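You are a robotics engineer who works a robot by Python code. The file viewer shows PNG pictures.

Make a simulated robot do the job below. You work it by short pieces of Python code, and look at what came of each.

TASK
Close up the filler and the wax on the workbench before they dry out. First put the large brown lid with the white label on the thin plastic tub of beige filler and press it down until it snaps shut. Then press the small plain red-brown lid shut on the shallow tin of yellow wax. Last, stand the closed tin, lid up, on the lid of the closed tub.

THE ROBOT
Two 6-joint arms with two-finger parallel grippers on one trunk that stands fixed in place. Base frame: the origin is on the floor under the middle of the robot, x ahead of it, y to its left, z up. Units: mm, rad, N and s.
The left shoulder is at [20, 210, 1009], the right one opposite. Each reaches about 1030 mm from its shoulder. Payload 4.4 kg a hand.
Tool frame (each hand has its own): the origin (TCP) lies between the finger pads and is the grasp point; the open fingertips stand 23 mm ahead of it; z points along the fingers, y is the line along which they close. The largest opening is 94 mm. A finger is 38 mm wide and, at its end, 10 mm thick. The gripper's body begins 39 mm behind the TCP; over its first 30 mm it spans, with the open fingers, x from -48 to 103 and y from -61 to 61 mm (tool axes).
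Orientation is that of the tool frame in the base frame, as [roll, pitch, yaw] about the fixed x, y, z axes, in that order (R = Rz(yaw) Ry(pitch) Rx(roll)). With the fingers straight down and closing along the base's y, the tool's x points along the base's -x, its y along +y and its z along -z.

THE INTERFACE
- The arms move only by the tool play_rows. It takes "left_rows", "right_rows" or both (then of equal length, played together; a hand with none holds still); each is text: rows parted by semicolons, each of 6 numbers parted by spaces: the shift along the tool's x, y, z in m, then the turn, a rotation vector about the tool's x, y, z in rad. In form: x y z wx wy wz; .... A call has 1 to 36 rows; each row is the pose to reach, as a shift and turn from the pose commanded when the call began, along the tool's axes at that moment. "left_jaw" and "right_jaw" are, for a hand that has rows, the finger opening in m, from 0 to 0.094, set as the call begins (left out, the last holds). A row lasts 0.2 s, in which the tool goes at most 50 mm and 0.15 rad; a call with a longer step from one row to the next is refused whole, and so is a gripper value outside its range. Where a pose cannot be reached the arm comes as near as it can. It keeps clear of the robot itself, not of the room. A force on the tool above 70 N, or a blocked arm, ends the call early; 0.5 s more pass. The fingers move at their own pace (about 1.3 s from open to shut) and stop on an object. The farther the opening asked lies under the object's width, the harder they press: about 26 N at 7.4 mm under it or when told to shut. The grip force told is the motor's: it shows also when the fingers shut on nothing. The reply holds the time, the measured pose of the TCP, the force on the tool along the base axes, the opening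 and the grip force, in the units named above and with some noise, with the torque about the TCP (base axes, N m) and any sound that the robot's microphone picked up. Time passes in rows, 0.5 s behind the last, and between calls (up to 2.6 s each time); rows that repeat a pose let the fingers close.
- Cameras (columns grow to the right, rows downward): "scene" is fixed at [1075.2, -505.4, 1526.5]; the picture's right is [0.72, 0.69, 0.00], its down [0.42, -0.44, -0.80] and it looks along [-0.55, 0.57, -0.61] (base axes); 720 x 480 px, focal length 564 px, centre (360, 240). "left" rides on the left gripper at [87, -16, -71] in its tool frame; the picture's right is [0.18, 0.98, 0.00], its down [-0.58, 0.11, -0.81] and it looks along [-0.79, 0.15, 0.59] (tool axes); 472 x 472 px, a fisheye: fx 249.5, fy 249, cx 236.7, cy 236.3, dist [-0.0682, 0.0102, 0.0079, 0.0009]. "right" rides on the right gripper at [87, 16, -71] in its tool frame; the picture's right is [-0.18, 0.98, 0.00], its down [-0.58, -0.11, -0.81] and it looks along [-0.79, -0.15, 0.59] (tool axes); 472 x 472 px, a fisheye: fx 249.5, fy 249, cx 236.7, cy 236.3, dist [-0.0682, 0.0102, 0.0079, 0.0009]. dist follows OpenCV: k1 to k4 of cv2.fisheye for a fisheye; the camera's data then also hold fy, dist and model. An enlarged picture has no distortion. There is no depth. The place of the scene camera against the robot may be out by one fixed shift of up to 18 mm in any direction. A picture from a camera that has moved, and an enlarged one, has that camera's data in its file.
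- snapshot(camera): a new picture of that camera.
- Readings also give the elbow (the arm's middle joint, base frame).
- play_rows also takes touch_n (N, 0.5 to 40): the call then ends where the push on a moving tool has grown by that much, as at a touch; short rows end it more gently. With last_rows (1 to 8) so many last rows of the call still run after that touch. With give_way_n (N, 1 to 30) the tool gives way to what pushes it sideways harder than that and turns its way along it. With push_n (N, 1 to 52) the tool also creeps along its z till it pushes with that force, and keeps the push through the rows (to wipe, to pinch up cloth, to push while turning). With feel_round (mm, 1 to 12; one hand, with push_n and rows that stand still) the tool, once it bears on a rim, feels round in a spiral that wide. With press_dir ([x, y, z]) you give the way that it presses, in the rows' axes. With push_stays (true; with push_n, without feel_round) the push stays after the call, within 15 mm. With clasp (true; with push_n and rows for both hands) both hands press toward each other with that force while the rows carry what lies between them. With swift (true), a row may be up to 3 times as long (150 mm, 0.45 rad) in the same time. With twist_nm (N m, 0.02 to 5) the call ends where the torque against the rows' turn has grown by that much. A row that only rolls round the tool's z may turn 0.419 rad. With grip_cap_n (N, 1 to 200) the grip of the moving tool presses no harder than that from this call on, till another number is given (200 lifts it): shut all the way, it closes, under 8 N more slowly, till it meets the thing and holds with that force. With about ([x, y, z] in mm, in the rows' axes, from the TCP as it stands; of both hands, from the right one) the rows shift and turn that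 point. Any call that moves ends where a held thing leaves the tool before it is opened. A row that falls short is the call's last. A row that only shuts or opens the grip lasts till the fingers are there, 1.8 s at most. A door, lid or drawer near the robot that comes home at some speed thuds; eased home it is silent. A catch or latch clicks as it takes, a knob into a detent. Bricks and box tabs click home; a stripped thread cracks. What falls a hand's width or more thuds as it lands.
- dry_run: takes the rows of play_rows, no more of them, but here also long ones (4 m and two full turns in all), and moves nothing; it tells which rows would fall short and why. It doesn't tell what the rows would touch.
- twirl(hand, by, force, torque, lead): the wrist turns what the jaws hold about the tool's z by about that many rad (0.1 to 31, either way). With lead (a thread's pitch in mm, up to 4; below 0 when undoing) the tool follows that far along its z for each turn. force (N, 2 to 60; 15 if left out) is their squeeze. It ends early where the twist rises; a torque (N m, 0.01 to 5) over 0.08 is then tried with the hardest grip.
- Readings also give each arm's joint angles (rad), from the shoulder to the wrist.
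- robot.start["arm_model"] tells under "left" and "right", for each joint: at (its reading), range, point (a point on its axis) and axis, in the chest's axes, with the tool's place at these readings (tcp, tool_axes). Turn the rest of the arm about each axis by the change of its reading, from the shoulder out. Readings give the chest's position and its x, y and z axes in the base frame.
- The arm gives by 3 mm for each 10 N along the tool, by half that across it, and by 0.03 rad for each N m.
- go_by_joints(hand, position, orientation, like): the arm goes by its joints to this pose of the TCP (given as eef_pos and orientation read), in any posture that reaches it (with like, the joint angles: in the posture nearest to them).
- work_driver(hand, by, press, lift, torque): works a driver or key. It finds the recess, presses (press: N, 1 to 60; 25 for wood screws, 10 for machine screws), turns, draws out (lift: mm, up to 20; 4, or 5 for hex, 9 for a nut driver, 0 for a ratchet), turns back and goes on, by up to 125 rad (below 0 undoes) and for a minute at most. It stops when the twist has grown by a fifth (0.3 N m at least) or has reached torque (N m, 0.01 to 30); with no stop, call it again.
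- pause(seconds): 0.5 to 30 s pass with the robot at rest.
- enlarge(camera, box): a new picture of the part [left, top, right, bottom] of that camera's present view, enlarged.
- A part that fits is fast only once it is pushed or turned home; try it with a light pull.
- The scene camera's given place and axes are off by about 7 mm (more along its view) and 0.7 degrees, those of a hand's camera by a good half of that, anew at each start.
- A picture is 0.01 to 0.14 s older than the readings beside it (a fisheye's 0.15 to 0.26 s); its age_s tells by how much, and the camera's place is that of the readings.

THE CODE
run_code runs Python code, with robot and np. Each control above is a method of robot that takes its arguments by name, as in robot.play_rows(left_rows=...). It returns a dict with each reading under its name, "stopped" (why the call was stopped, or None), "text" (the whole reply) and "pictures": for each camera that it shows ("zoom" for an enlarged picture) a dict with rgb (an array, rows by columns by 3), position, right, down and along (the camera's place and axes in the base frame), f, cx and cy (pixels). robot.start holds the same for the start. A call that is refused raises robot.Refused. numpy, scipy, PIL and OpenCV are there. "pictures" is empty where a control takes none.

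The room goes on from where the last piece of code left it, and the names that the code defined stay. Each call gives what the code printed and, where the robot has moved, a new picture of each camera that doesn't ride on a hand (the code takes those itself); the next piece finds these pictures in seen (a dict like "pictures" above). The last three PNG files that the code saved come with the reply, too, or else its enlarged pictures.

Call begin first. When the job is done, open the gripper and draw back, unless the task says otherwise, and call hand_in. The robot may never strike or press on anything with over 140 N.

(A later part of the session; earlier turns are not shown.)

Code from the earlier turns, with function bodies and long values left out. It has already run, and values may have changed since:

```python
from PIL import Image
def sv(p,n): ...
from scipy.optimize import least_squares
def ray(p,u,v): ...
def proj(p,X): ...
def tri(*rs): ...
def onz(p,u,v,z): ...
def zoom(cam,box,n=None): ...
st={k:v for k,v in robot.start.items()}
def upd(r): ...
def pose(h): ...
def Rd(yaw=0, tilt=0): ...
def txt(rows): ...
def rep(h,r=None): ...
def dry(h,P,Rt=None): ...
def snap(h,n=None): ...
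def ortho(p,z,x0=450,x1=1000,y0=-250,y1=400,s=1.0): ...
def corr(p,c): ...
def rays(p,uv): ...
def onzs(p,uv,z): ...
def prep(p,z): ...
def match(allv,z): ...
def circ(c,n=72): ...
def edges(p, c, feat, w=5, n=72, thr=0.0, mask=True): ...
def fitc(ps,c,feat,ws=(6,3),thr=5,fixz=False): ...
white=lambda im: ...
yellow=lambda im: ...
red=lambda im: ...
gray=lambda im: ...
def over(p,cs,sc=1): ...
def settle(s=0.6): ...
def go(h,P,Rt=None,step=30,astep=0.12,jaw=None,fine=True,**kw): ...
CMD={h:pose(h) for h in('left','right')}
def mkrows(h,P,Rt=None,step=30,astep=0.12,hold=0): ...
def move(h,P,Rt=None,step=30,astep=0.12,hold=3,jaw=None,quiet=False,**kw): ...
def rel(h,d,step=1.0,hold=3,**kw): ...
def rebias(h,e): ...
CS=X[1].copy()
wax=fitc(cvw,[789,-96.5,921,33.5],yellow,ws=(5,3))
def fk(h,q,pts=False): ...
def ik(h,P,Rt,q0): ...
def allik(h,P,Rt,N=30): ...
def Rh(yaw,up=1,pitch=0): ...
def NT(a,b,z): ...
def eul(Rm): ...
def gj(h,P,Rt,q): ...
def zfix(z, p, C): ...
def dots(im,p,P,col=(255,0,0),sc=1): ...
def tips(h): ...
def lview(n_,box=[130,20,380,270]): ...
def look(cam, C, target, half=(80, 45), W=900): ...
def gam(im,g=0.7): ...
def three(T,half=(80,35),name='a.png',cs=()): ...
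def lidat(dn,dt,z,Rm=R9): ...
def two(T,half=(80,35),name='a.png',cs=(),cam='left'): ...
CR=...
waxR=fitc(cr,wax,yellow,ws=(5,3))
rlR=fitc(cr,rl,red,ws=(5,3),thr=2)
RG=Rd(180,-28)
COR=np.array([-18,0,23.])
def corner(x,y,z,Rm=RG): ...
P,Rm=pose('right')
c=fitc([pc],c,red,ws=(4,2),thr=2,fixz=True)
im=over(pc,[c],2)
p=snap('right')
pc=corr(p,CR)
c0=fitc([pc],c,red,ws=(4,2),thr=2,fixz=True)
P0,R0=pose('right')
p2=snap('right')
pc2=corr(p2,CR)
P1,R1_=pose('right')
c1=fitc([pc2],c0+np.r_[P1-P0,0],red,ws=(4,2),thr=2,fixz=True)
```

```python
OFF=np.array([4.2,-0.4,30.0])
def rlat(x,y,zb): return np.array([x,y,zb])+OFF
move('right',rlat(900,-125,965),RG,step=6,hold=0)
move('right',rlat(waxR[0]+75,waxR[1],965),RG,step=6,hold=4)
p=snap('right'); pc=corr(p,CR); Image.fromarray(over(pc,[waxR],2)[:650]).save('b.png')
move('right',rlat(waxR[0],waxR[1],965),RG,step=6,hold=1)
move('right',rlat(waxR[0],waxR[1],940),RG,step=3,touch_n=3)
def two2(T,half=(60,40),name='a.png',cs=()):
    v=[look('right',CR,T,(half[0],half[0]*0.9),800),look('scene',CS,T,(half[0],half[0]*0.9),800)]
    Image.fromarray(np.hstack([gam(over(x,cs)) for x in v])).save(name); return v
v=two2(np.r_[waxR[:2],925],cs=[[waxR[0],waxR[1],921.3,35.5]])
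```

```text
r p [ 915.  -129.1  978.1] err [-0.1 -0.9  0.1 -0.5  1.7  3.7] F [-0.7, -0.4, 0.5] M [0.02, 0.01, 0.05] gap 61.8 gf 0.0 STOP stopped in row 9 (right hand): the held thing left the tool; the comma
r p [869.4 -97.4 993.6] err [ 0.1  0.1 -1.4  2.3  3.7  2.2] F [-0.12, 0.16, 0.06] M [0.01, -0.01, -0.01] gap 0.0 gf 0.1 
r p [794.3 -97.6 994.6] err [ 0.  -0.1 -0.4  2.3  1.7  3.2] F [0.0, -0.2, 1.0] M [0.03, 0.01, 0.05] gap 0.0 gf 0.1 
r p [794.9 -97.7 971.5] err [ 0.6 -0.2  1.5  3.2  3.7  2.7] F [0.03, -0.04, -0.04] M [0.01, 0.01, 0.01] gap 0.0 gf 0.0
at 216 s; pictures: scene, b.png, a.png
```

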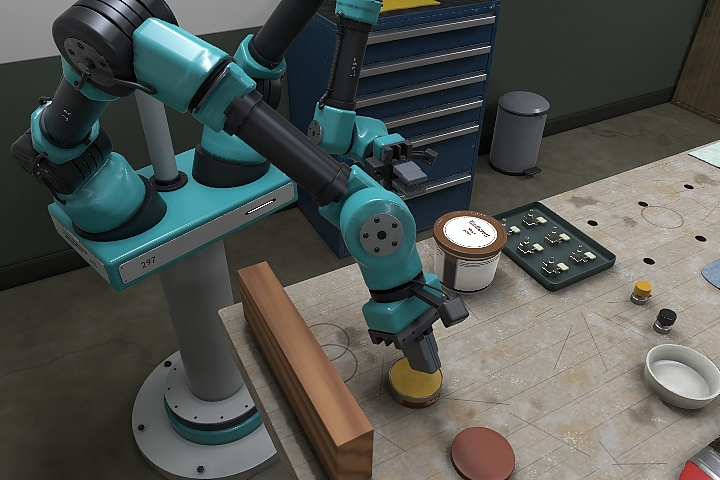

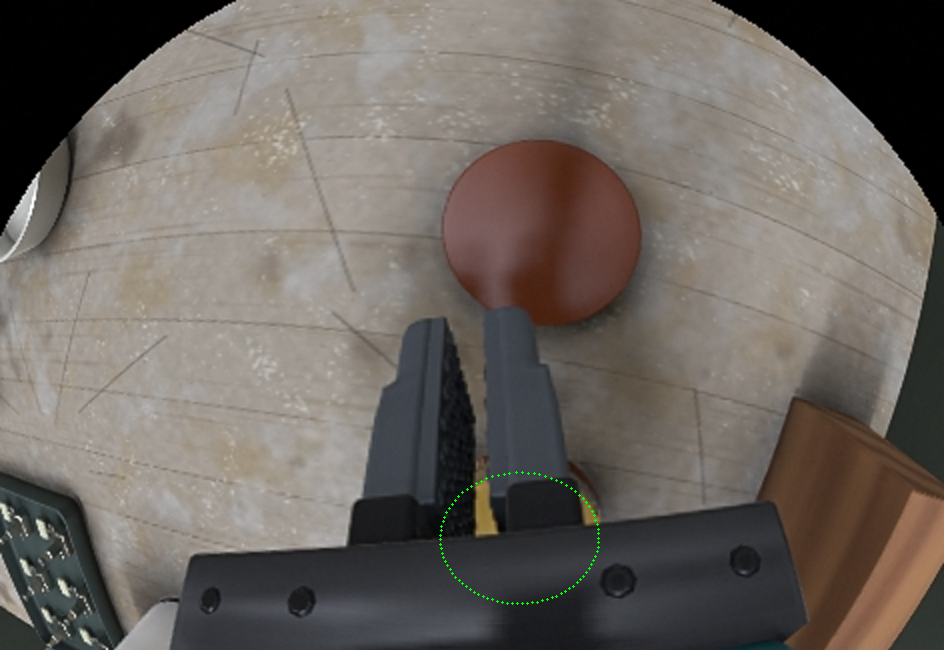

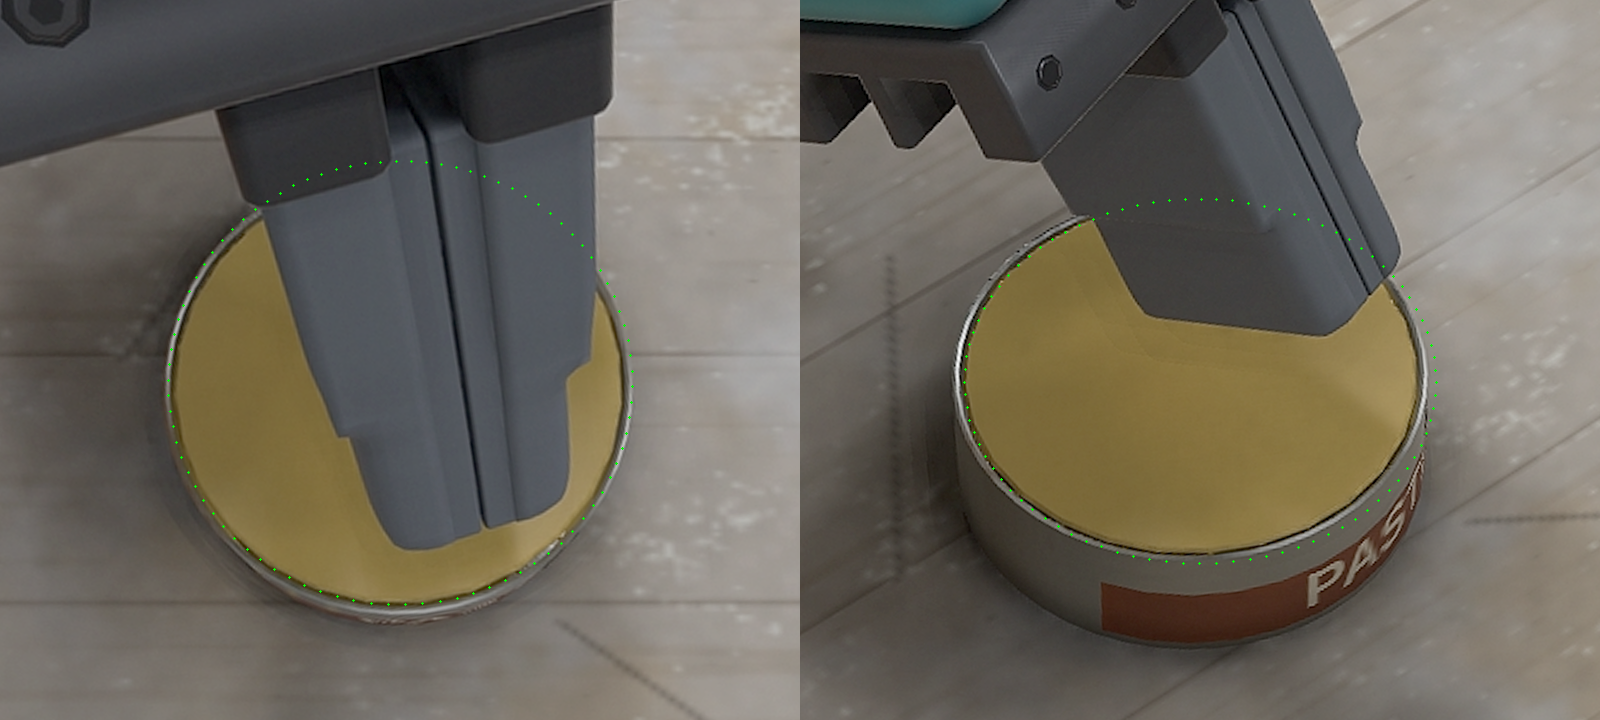

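```python
_move=move
def move(h,*a,**k):
    r=_move(h,*a,**k)
    if r['stopped'] and 'as much as was asked' not in r['stopped']: raise RuntimeError(r['stopped'])
    return r
rel('right',[0,0,25],step=8,hold=0)
move('right',corner(915,-129,945),RG,step=10,jaw=94,hold=4)
p=snap('right'); pc=corr(p,CR); c=fitc([pc],[917,-129,906.5,38],red,ws=(12,6,2),thr=2,fixz=True)
im=over(pc,[c],2); dots(im,pc,tips('right'),sc=2); Image.fromarray(im).save('a.png')
zoom('scene',[430,400,550,480],'b.png');
```

```text
r p [793.4 -98.7 996.2] err [-0.9 -1.2  1.2  2.3  3.7  2.2] F [0.3, 0.2, 0.7] M [-0.03, -0.01, 0.02] gap 0.0 gf 0.0 
r p [ 920.3 -129.   972.9] err [ 0.2  0.  -0.9  4.9  5.7  7.6] F [-0.11, 0.18, 0.09] M [0.02, 0.02, -0.01] gap 93.9 gf 0.1 
[ 917.008 -121.256  906.539   38.154] n [72] med 0.1
at 221 s; pictures: scene, a.png, b.png
```

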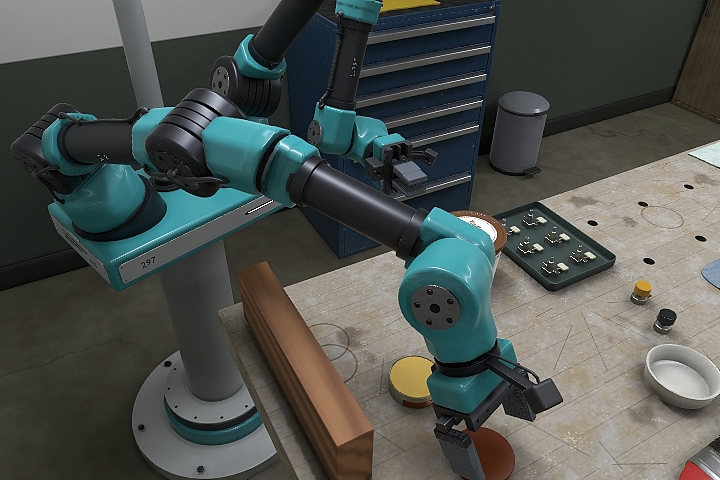

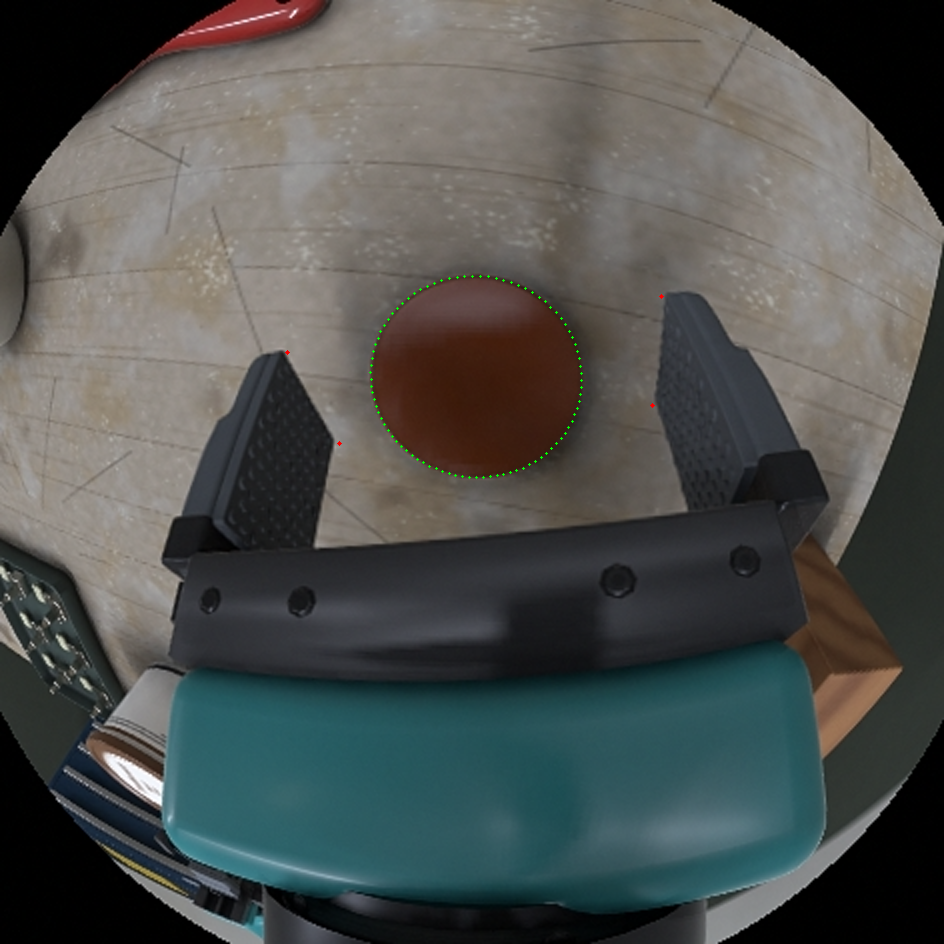

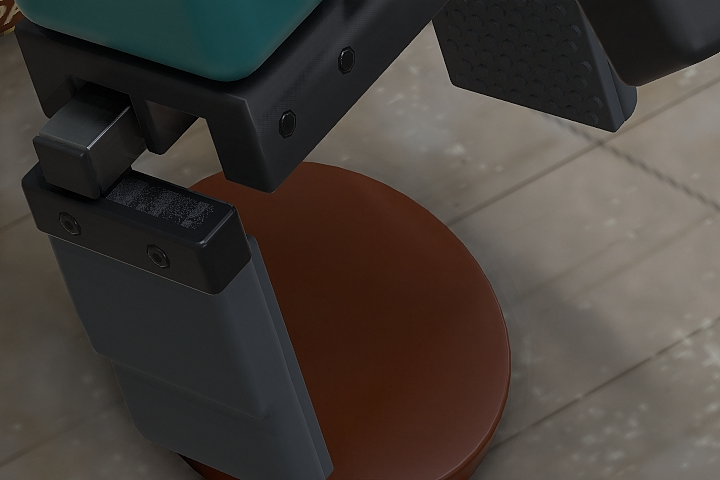

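```python
RG=Rd(180,-24)
dry('right',corner(c[0]-3,c[1],898,RG),RG)
move('right',corner(c[0]-3,c[1],913,RG),RG,step=5,touch_n=3)
r=rel('right',[0,0,-18],step=0.7,hold=0,touch_n=2.5)
rel('right',[0,0,1.5],step=0.5)
P,Rm=pose('right'); print('corner',P+Rm@COR)
rel('right',[0,0,0],jaw=0,hold=9,grip_cap_n=14)
zc=CMD['right'][0][2]
rel('right',[-25,70,0.3],step=3,touch_n=6)
p=snap('right'); Image.fromarray(p['rgb']).resize((944,944)).crop((0,0,944,650)).save('a.png')
```

```text
every row is in reach
r p [ 921.6 -122.5  941.5] err [ 0.5 -1.2  0.2  2.4  2.9  5.1] F [-0.05, 0.01, -0.39] M [0.04, -0.01, -0.01] gap 93.9 gf 0.0 
r p [ 920.5 -120.3  930. ] err [-0.6  1.   0.   0.5  2.9  4.2] F [-0.1, -0.1, 0.5] M [-0.06, 0.01, -0.05] gap 93.9 gf 0.0 STOP stopped in row 23 (right hand): the force on the tool changed by as mu
r p [ 920.6 -120.6  930.5] err [-0.5  0.7 -1.   2.4  2.9  5.1] F [-0.3, -0.14, 0.17] M [0.01, 0.0, 0.0] gap 93.9 gf 0.1 
corner [ 913.429 -120.569  902.188]
r p [ 922.1 -120.5  930.8] err [ 1.   0.8 -0.7  2.4  2.9  4.1] F [-0.06, -0.12, 0.04] M [0.01, -0.02, -0.02] gap 75.2 gf 12.6 
r p [ 916.9 -107.6  930.3] err [ 0.6  0.2 -1.3  2.4  2.9  5.1] F [0.3, 0.0, 0.3] M [-0.02, 0.01, 0.02] gap 75.2 gf 11.9 STOP stopped in row 7 (right hand): the force on the tool changed by as muc
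at 234 s; pictures: scene, a.png
```

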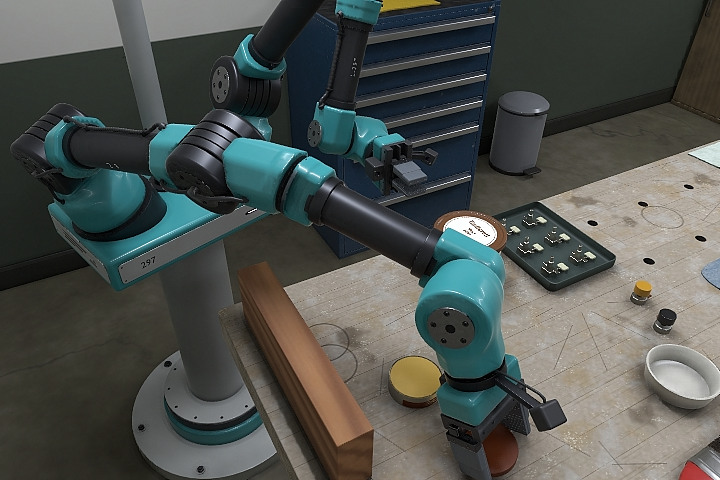

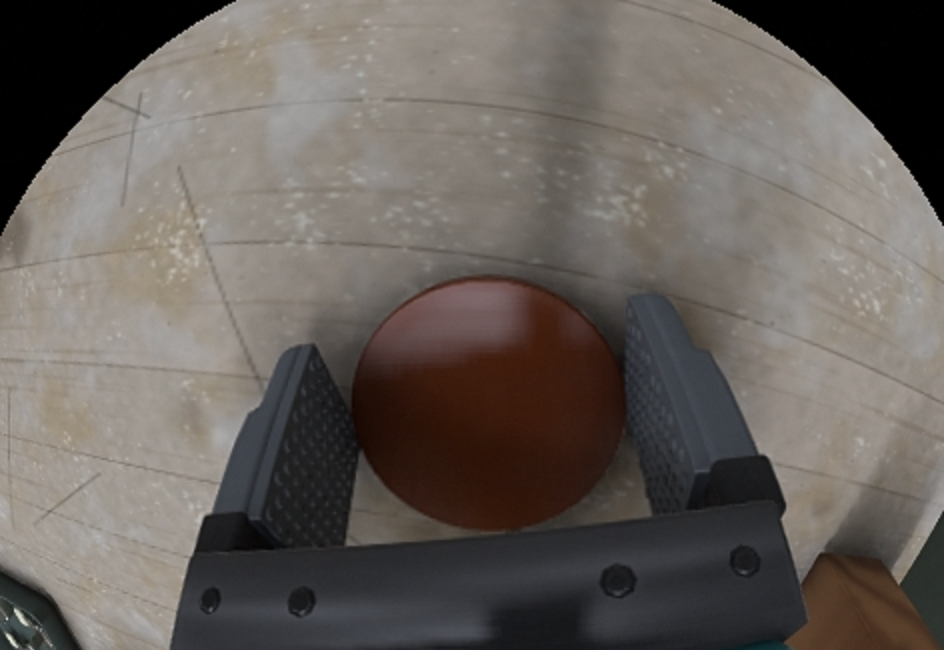

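```python
rel('right',[0,0,2.5],step=1,hold=1)
zc=CMD['right'][0][2]
r=move('right',[895,-20,zc],step=4,touch_n=8)
if not r['stopped']:
    r=move('right',[865,10,zc],step=4,touch_n=8)
p=snap('right'); Image.fromarray(p['rgb']).resize((944,944)).crop((0,0,944,650)).save('a.png')
```

```text
r p [ 915.4 -109.9  932.8] err [-0.9 -2.1 -1.3  2.4  2.9  5.1] F [0.1, 0.0, -0.3] M [0.0, 0.02, 0.0] gap 75.2 gf 12.2 
r p [894.2 -20.2 933.8] err [-0.8 -0.2 -0.3  2.4  2.9  5.1] F [0.31, -0.02, 0.04] M [-0.02, 0.02, -0.01] gap 75.2 gf 12.5 
r p [866.7  10.  933.2] err [ 1.7  0.  -0.9  2.4  2.9  4.1] F [0.21, 0.02, -0.4] M [0.0, 0.01, 0.0] gap 75.2 gf 12.5
at 244 s; pictures: scene, a.png
```

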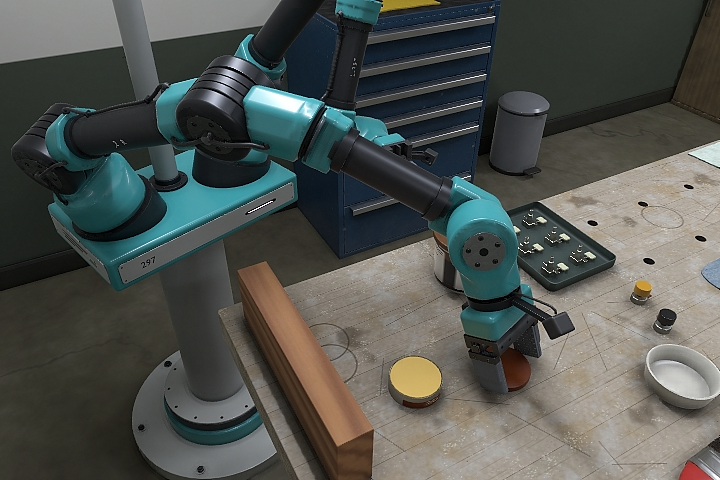

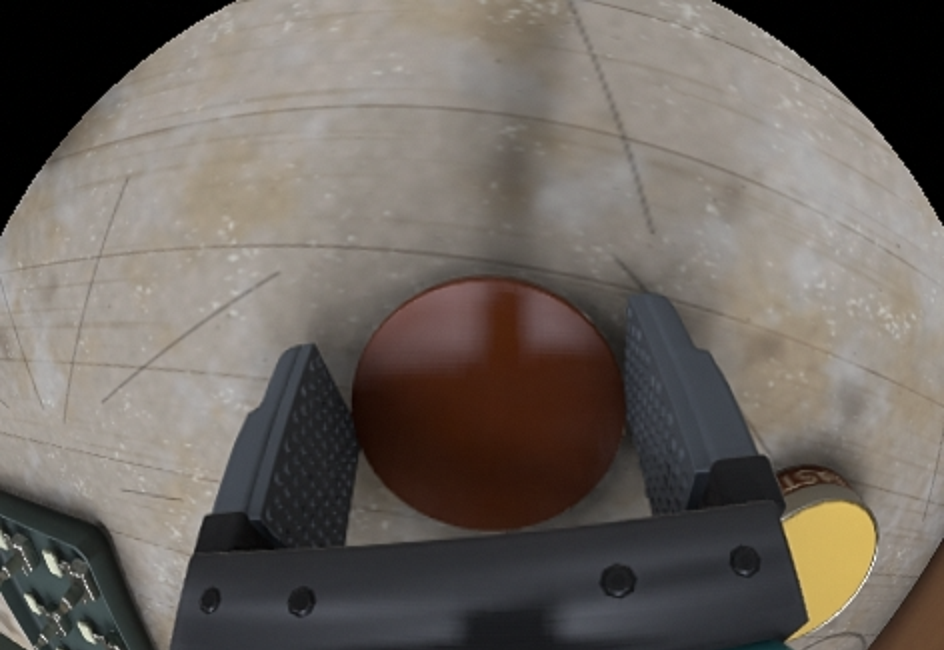

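```python
r=move('right',[803,10,zc],step=3,touch_n=6)
rel('right',[0,0,-6],step=0.5,hold=0,touch_n=2)
rel('right',[0,0,0.5],step=0.5,hold=5,jaw=88)
rel('right',[0,0,40],step=5)
RV=Rd(180,0)
dry('right',[799,10,975],RV)
move('right',[799,10,975],RV,step=8,astep=0.06,hold=4,jaw=94)
p=snap('right'); pc=corr(p,CR); c=fitc([pc],[799,10,906.5,38],red,ws=(10,5,2),thr=2,fixz=True)
im=over(pc,[c],2); dots(im,pc,tips('right'),sc=2); Image.fromarray(im[:650]).save('a.png')
v=look('scene',CS,np.r_[c[:2],905],(60,50),800); Image.fromarray(gam(over(v,[c]))).save('b.png')
```

```text
r p [803.4   9.  932.8] err [ 0.4 -1.  -1.3  2.4  2.9  4.1] F [-0.03, -0.08, -0.06] M [-0.01, -0.02, -0.01] gap 75.2 gf 12.4 
r p [802.9   8.8 930.1] err [-0.1 -1.2  0.   2.4  2.9  5.1] F [-0.4, -0.5, -0.3] M [-0.01, 0.03, -0.04] gap 75.2 gf 12.6 STOP stopped in row 9 (right hand): the force on the tool changed by as muc
r p [802.9   8.8 930.1] err [-0.1 -1.2 -0.5  2.4  2.9  5.1] F [0.01, 0.04, 0.26] M [-0.04, 0.0, -0.01] gap 88.4 gf 0.1 
r p [802.9   7.9 969.3] err [-0.1 -2.1 -1.3  2.4  2.9  5.1] F [-0.02, -0.28, 0.01] M [0.0, -0.01, 0.02] gap 88.4 gf 0.0 
every row is in reach
r p [798.3   8.3 974.8] err [-0.7 -1.7 -0.2  2.6  2.   5. ] F [0.23, -0.11, 0.16] M [0.04, -0.01, 0.01] gap 93.9 gf 0.1 
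[797.105  10.139 906.216  38.088] n [72] med 0.12
at 257 s; pictures: scene, a.png, b.png
```

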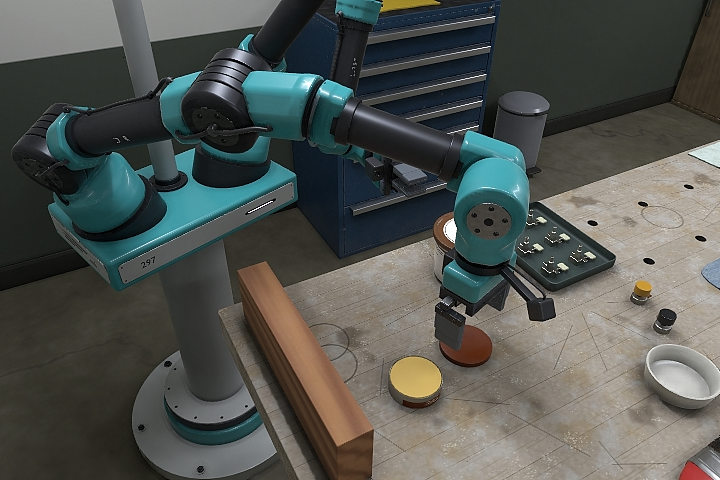

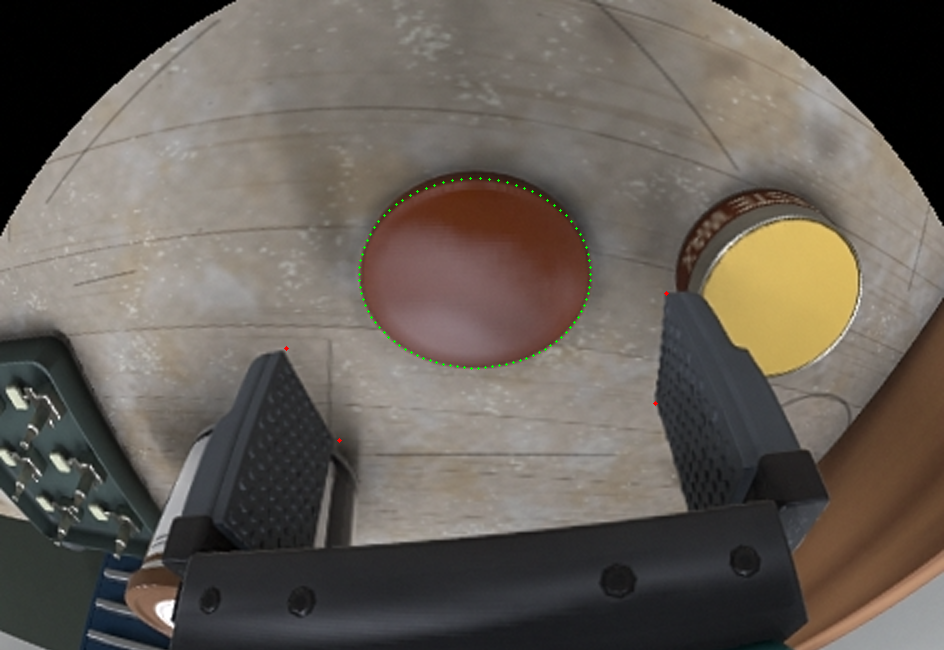

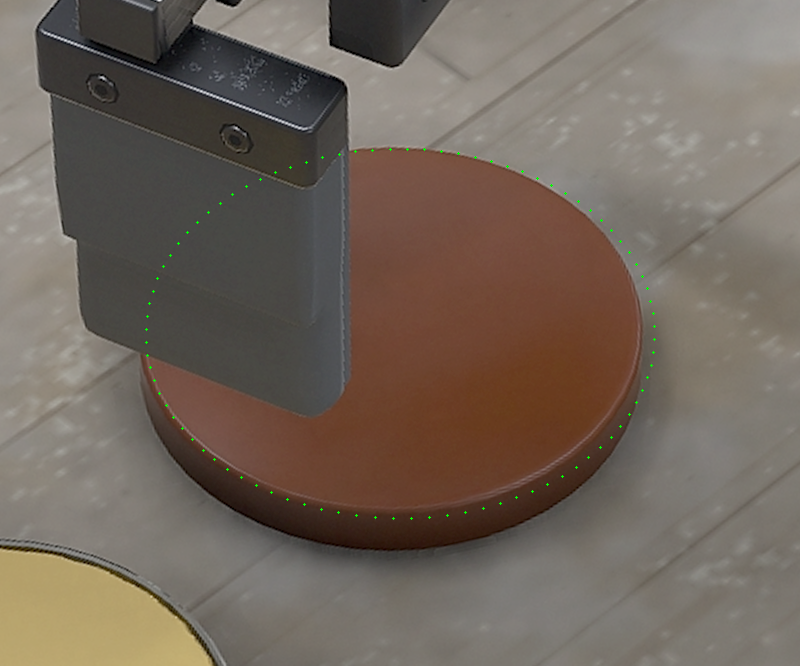

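```python
rebias('right',[0,-1.0,-0.6,2.5,3,4.5])
move('right',[797,9.5,935],RV,step=5,touch_n=3)
rel('right',[0,0,-17],step=0.7,hold=0,touch_n=2.5); ZTOUCH=pose('right')[0][2]
rel('right',[0,0,1.0],step=0.5)
rel('right',[0,0,0],jaw=0,hold=9,grip_cap_n=18)
p=snap('right'); P0,R0=pose('right')
rel('right',[0,0,8],step=2); settle(5); rep('right')
p2=snap('right')
Image.fromarray(np.hstack([p['rgb'],p2['rgb']])).resize((1888,944),Image.LANCZOS).crop((0,0,1888,650)).save('a.png')
v=look('scene',CS,np.r_[c[:2],912],(60,50),800); Image.fromarray(gam(v['rgb'])).save('b.png')
```

```text
r p [797.5   9.9 935.9] err [ 0.5  0.4  0.9  1.6  5.  -3. ] F [-0.27, 0.29, -0.02] M [0.01, -0.03, -0.02] gap 93.9 gf 0.2 
r p [796.4   9.2 922.8] err [-0.6 -0.3  0.   1.6  5.  -3. ] F [-1.4, 0.5, -0.1] M [0.0, -0.02, -0.02] gap 93.9 gf 0.0 STOP stopped in row 23 (right hand): the force on the tool changed by as mu
r p [796.6   9.4 924.6] err [-0.4 -0.1  0.8  1.6  5.  -3. ] F [-0.13, 0.1, -0.14] M [0.02, -0.02, 0.05] gap 93.9 gf 0.0 
r p [796.6   9.3 924.2] err [-0.4 -0.2  0.4 -3.6 -1.  -4. ] F [0.06, -0.07, -0.03] M [0.02, -0.01, -0.02] gap 75.4 gf 17.1 
r p [796.9   9.1 932.6] err [-0.1 -0.4  0.8 -3.6 -1.  -4. ] F [-0.03, 0.31, -0.27] M [0.02, 0.02, 0.03] gap 75.4 gf 17.3 
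right p [796.9   9.1 932.6] z [ 0.001 -0.004 -1.   ] y [-0.004 -1.     0.004] F [-1.1, 0.2, -0.4] M [-0.01, 0.0, -0.01] gap 75.4 gf 16.7 stop None
at 275 s; pictures: scene, a.png, b.png
```

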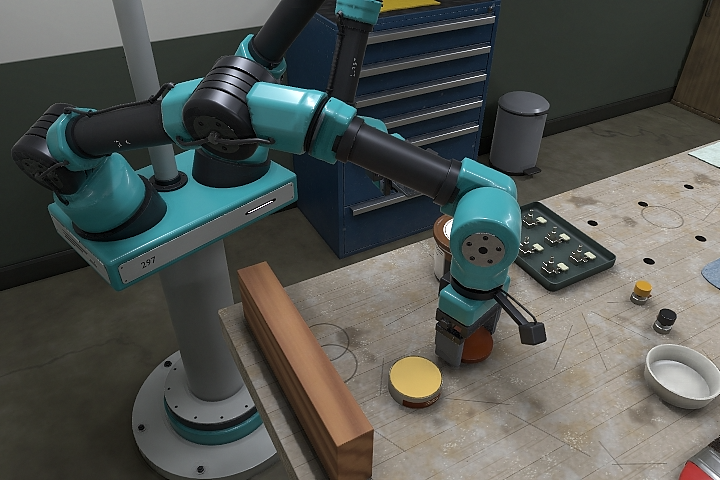

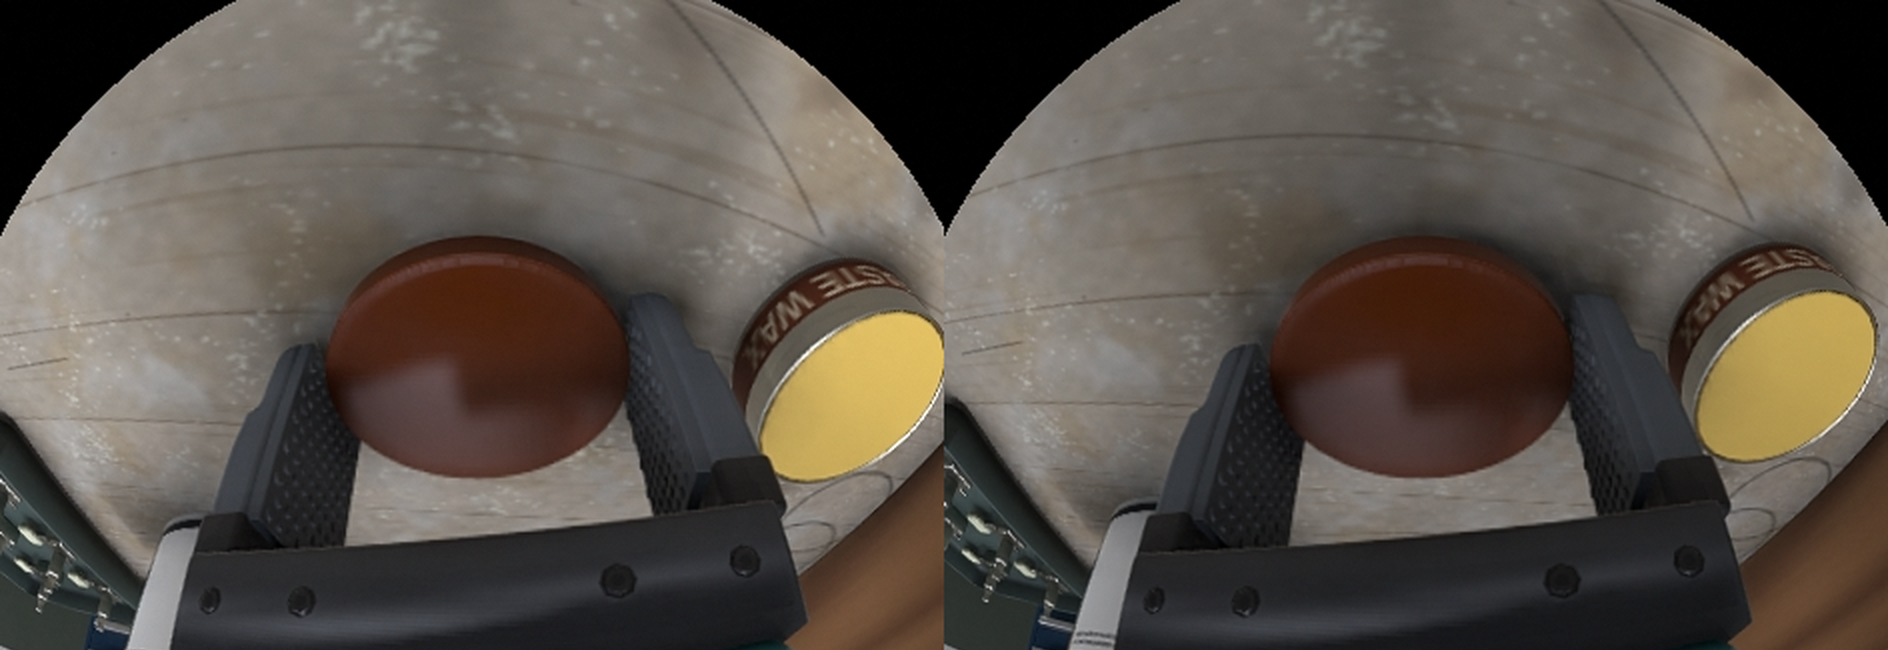

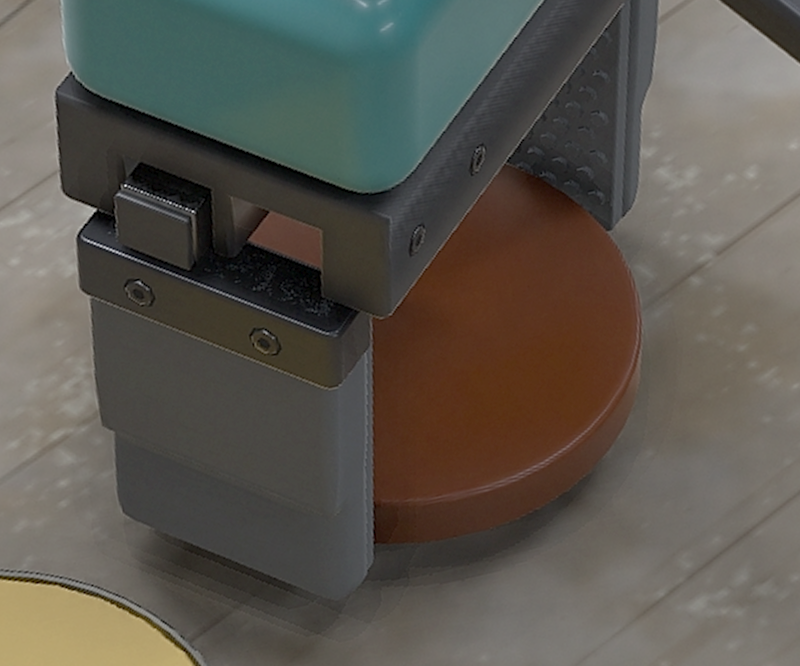

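```python
move('right',[797,9.5,960],step=4,hold=1)
move('right',[791,-35,960],step=4,hold=4)
p=snap('right'); pc=corr(p,CR); P,Rm=pose('right'); print(P)
w2=fitc([pc],waxR,yellow,ws=(4,2),thr=8,fixz=True)
move('right',[789.8,-97.3,960],step=4,hold=1)
move('right',[789.8,-97.3,953],step=1,touch_n=2.5)
v=two2(np.r_[waxR[:2],922])
```

```text
r p [797.9   7.6 959.7] err [ 0.9 -1.9 -0.3 -3.6 -1.  -4. ] F [0.9, 0.1, 0.1] M [0.0, 0.01, 0.01] gap 75.4 gf 17.0 
r p [792.1 -34.6 958.7] err [ 1.1  0.4 -1.3 -3.6 -1.  -4. ] F [0.16, -0.17, -0.27] M [0.02, 0.0, 0.03] gap 75.4 gf 17.2 
[792.1 -34.6 958.7]
[ 789.207  -97.328 2138.857   34.565] n [35] med 0.08
r p [790.8 -97.6 960.4] err [ 1.  -0.3  0.4 -3.6 -1.  -4. ] F [0.2, 0.3, 0.3] M [0.02, 0.0, -0.02] gap 75.4 gf 17.1 
r p [787.9 -96.9 953.6] err [-1.9  0.4  0.6 -3.6 -1.  -4. ] F [-0.26, 0.08, -0.08] M [0.0, -0.03, 0.03] gap 75.4 gf 16.8
at 286 s; pictures: scene, a.png
```

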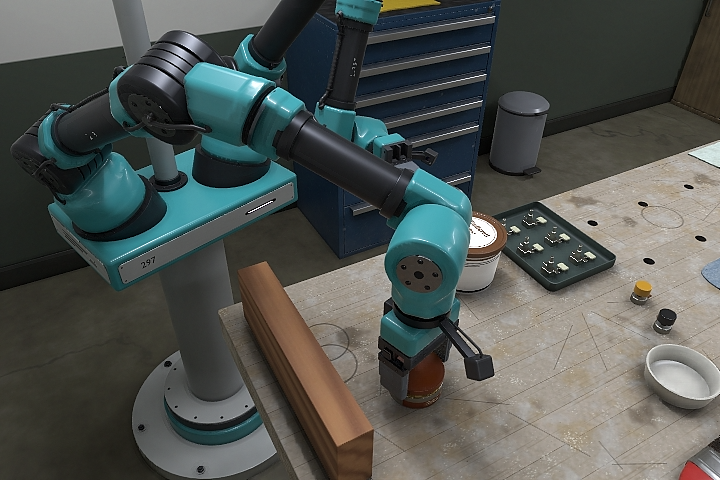

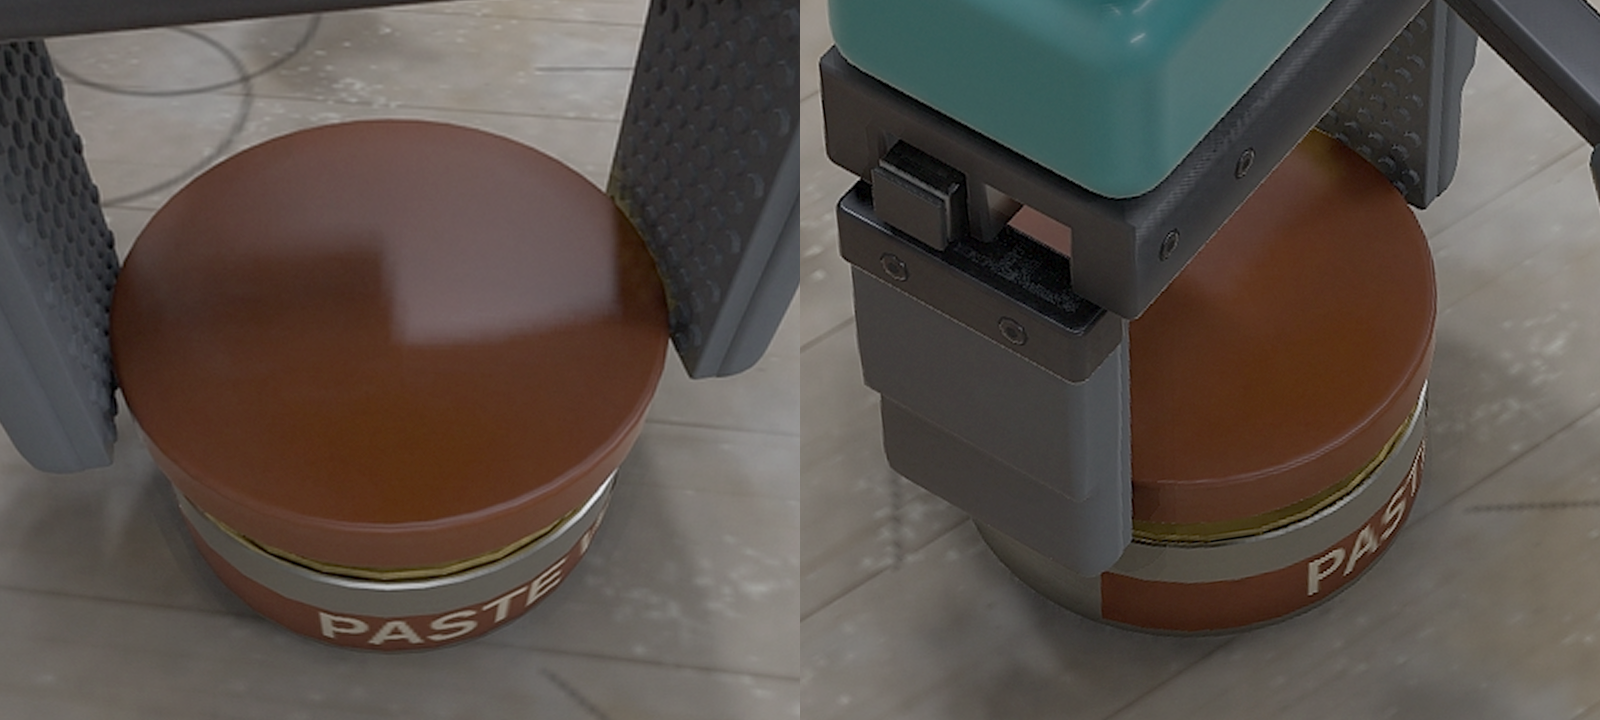

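```python
def cfix(items,z,Rr):
    P=np.vstack([onzs(p,np.array(uv,float),z) for p,uv in items])[:,:2]
    s=least_squares(lambda x:np.linalg.norm(P-x,axis=1)-Rr,[790,-97]); return s.x,s.fun.round(1)
zb=pose('right')[0][2]-24.5
print('R lid top',cfix([(v[0],[(111,320),(668,315),(390,119),(200,180),(580,176)])],zb+7.6,37.6))
print('R lid bot',cfix([(v[0],[(385,569),(250,541),(520,540),(600,482),(180,488)])],zb,37.7))
print('R tin rim',cfix([(v[0],[(390,587),(250,556),(520,556),(595,503),(195,515)])],921.5,35.5))
print('S lid bot',cfix([(v[1],[(1200-800,523),(1300-800,503),(1380-800,452),(1425-800,385)])],zb,37.7))
print('S tin rim',cfix([(v[1],[(1200-800,547),(1300-800,529),(1380-800,478),(1420-800,420)])],921.5,35.5))
im0=gam(over(v[0],[[waxR[0],waxR[1],921.5,35.5],list(pose('right')[0][:2])+[zb,37.7]],2))[700:1400,100:1500]
im1=gam(over(v[1],[[wax[0],wax[1],921.5,35.5],[wax[0],wax[1],zb,37.7]],2))[600:1300,100:1500]
Image.fromarray(np.vstack([im0,im1])).save('a.png')
```

```text
R lid top (array([788.584, -98.121]), array([ 0.2,  0. ,  0.5, -0.5, -0.2]))
R lid bot (array([789.208, -98.679]), array([ 0.2,  0.2,  0.1, -0.3, -0.4]))
R tin rim (array([790.724, -98.752]), array([-0.3,  0.1, -0.3,  0.5,  0.3]))
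S lid bot (array([787.379, -97.557]), array([-0.1,  0.2,  0. , -0.1]))
S tin rim (array([789.147, -97.108]), array([-0.1,  0.1, -0. , -0. ]))
at 286 s; pictures: a.png
```

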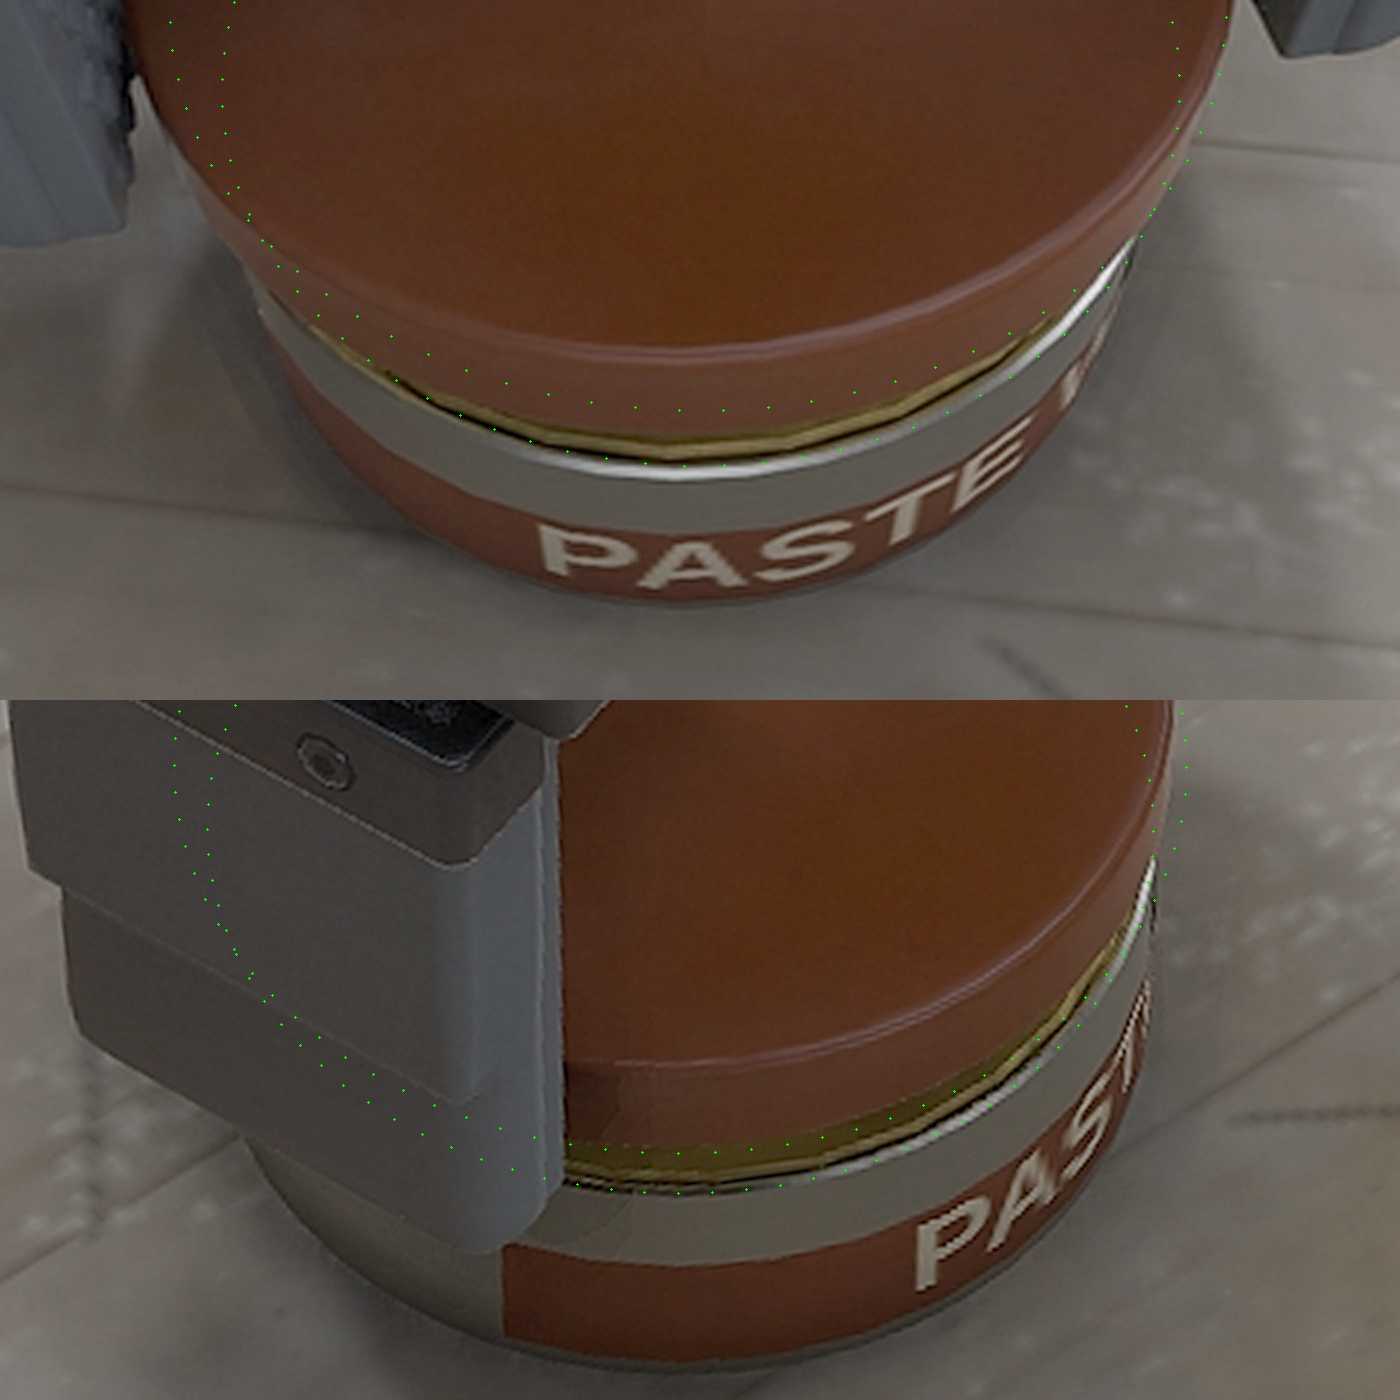

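```python
move('right',[790.3,-97.1,948.5],step=0.7,touch_n=2)
r=rel('right',[0,0,-11],step=0.5,hold=0,touch_n=2)
settle(0.6); print('lid bottom',pose('right')[0][2]-24.5); rep('right')
v=two2(np.r_[waxR[:2],918])
```

```text
r p [789.8 -96.5 947.9] err [-0.5  0.6 -0.6 -3.6 -1.  -4. ] F [0.17, -0.03, -0.12] M [0.0, 0.0, 0.02] gap 75.4 gf 16.7 
r p [791.3 -97.4 939.2] err [ 1.  -0.3  0.  -3.6 -1.  -4. ] F [-0.7, -0.1, 0.1] M [0.01, 0.02, -0.03] gap 75.4 gf 17.3 STOP stopped in row 20 (right hand): the force on the tool changed by as mu
lid bottom 914.7
right p [791.2 -97.4 939.2] z [ 0.001 -0.004 -1.   ] y [-0.004 -1.     0.004] F [0.0, 0.0, -0.6] M [0.01, 0.03, 0.03] gap 75.4 gf 17.4 stop None
at 294 s; pictures: scene, a.png
```

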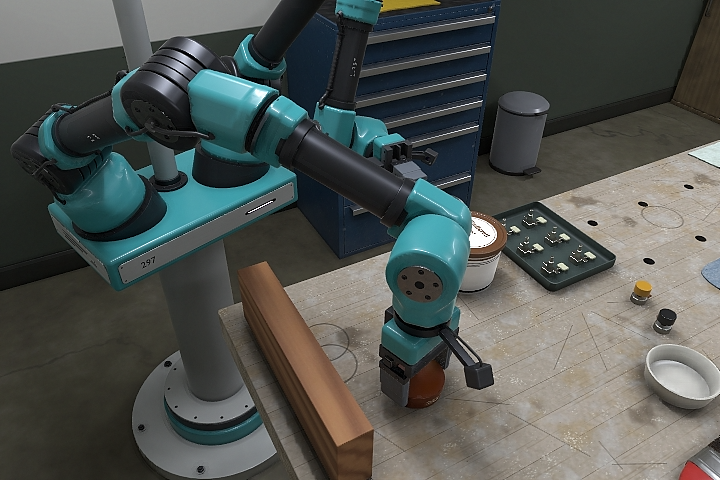

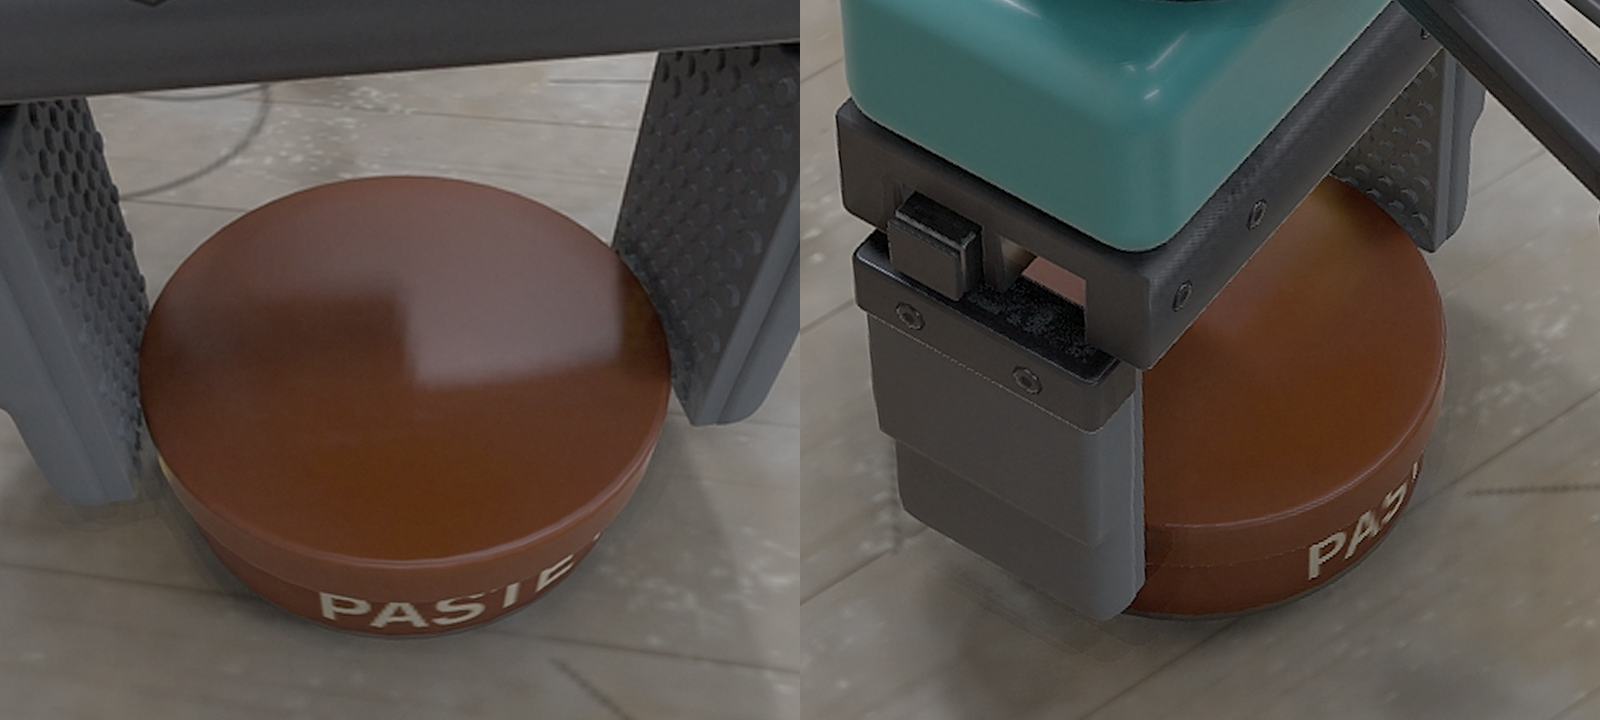

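```python
rel('right',[0,0,0],jaw=90,hold=5)
rel('right',[0,0,20],step=4)
move('right',[790,-97.2,955],jaw=36,hold=7)
r=rel('right',[0,0,-14],step=0.6,hold=0,touch_n=3)
for i in range(12):
    r=rel('right',[0,0,-1.5],step=0.75,hold=3)
    if 'heard' in r['text'].lower(): break
v=two2(np.r_[waxR[:2],918])
```

```text
r p [791.2 -97.4 939.2] err [ 0.9 -0.3  0.  -3.6 -1.  -4. ] F [-0.1, 0.08, 0.24] M [-0.01, 0.01, 0.01] gap 89.6 gf 0.1 
  >> heard: snap
r p [790.2 -97.5 958.9] err [-0.1 -0.4 -0.3 -3.6 -1.  -4. ] F [-0.11, 0.44, 0.04] M [0.03, 0.01, 0.04] gap 89.6 gf 0.0 
r p [790.9 -97.3 955.2] err [ 0.9 -0.1  0.2 -3.6 -1.  -4. ] F [0.01, 0.08, -0.04] M [0.0, 0.01, 0.0] gap 36.2 gf 0.1 
r p [790.  -98.5 948.2] err [ 0.  -1.3  0.  -1.6 -1.  -4. ] F [0.0, -0.7, 0.9] M [0.06, -0.03, 0.03] gap 36.2 gf 0.0 STOP stopped in row 17 (right hand): the force on the tool changed by as mu
r p [790.  -98.5 948.1] err [ 0.  -1.3  1.4 -1.6 -1.  -4. ] F [-0.18, -0.07, 4.03] M [0.05, 0.01, 0.01] gap 36.2 gf 0.1 
r p [790.  -98.5 948.1] err [ 0.  -1.3  2.9 -1.6 -1.  -4. ] F [-0.64, -0.42, 6.29] M [0.03, 0.04, -0.01] gap 36.2 gf 0.0 
r p [790.  -98.5 948.1] err [ 0.  -1.3  4.4 -1.6 -1.  -4. ] F [-0.75, -0.13, 8.01] M [0.02, 0.11, 0.0] gap 36.2 gf 0.0 
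r p [790.2 -98.4 948. ] err [ 0.2 -1.2  5.8 -1.6 -3.  -4. ] F [-1.77, -0.44, 11.97] M [0.04, 0.13, 0.01] gap 36.2 gf 0.1 
r p [790.3 -98.4 948. ] err [ 0.3 -1.2  7.3 -1.6 -3.  -4. ] F [-1.35, -0.52, 14.07] M [0.03, 0.1, 0.03] gap 36.2 gf 0.1 
r p [790.2 -98.4 947.9] err [ 0.2 -1.2  8.7 -2.6 -6.  -5. ] F [0.33, -1.6, 15.92] M [0.01, 0.11, -0.02] gap 36.2 gf 0.1 
r p [790.3 -98.4 947.9] err [ 0.3 -1.2 10.2 -2.6 -4.  -5. ] F [-2.48, -0.21, 19.89] M [0.05, 0.15, -0.02] gap 36.2 gf 0.0 
r p [790.3 -98.3 947.8] err [ 0.3 -1.1 11.6 -2.6 -6.  -5. ] F [-0.99, -1.38, 23.42] M [0.01, 0.15, -0.03] gap 36.2 gf 0.1 
r p [790.4 -98.2 947.8] err [ 0.4 -1.  13.1 -2.6 -6.  -5. ] F [-0.91, -1.77, 25.51] M [-0.03, 0.16, 0.0] gap 36.2 gf 0.0 
r p [790.4 -98.2 947.8] err [ 0.4 -1.  14.6 -1.6 -6.  -5. ] F [-1.98, -1.76, 29.15] M [0.03, 0.21, -0.02] gap 36.2 gf 0.0 
r p [789.7 -98.2 948. ] err [-0.3 -1.  16.3 -2.6 -5.  -2. ] F [-3.85, -0.5, 31.73] M [0.02, 0.22, 0.0] gap 36.2 gf 0.0 
r p [789.8 -98.1 948. ] err [-0.2 -0.9 17.8 -2.6 -5.  -2. ] F [-4.42, -0.47, 35.32] M [0.02, 0.26, 0.01] gap 36.2 gf 0.0
at 316 s; pictures: scene, a.png
```

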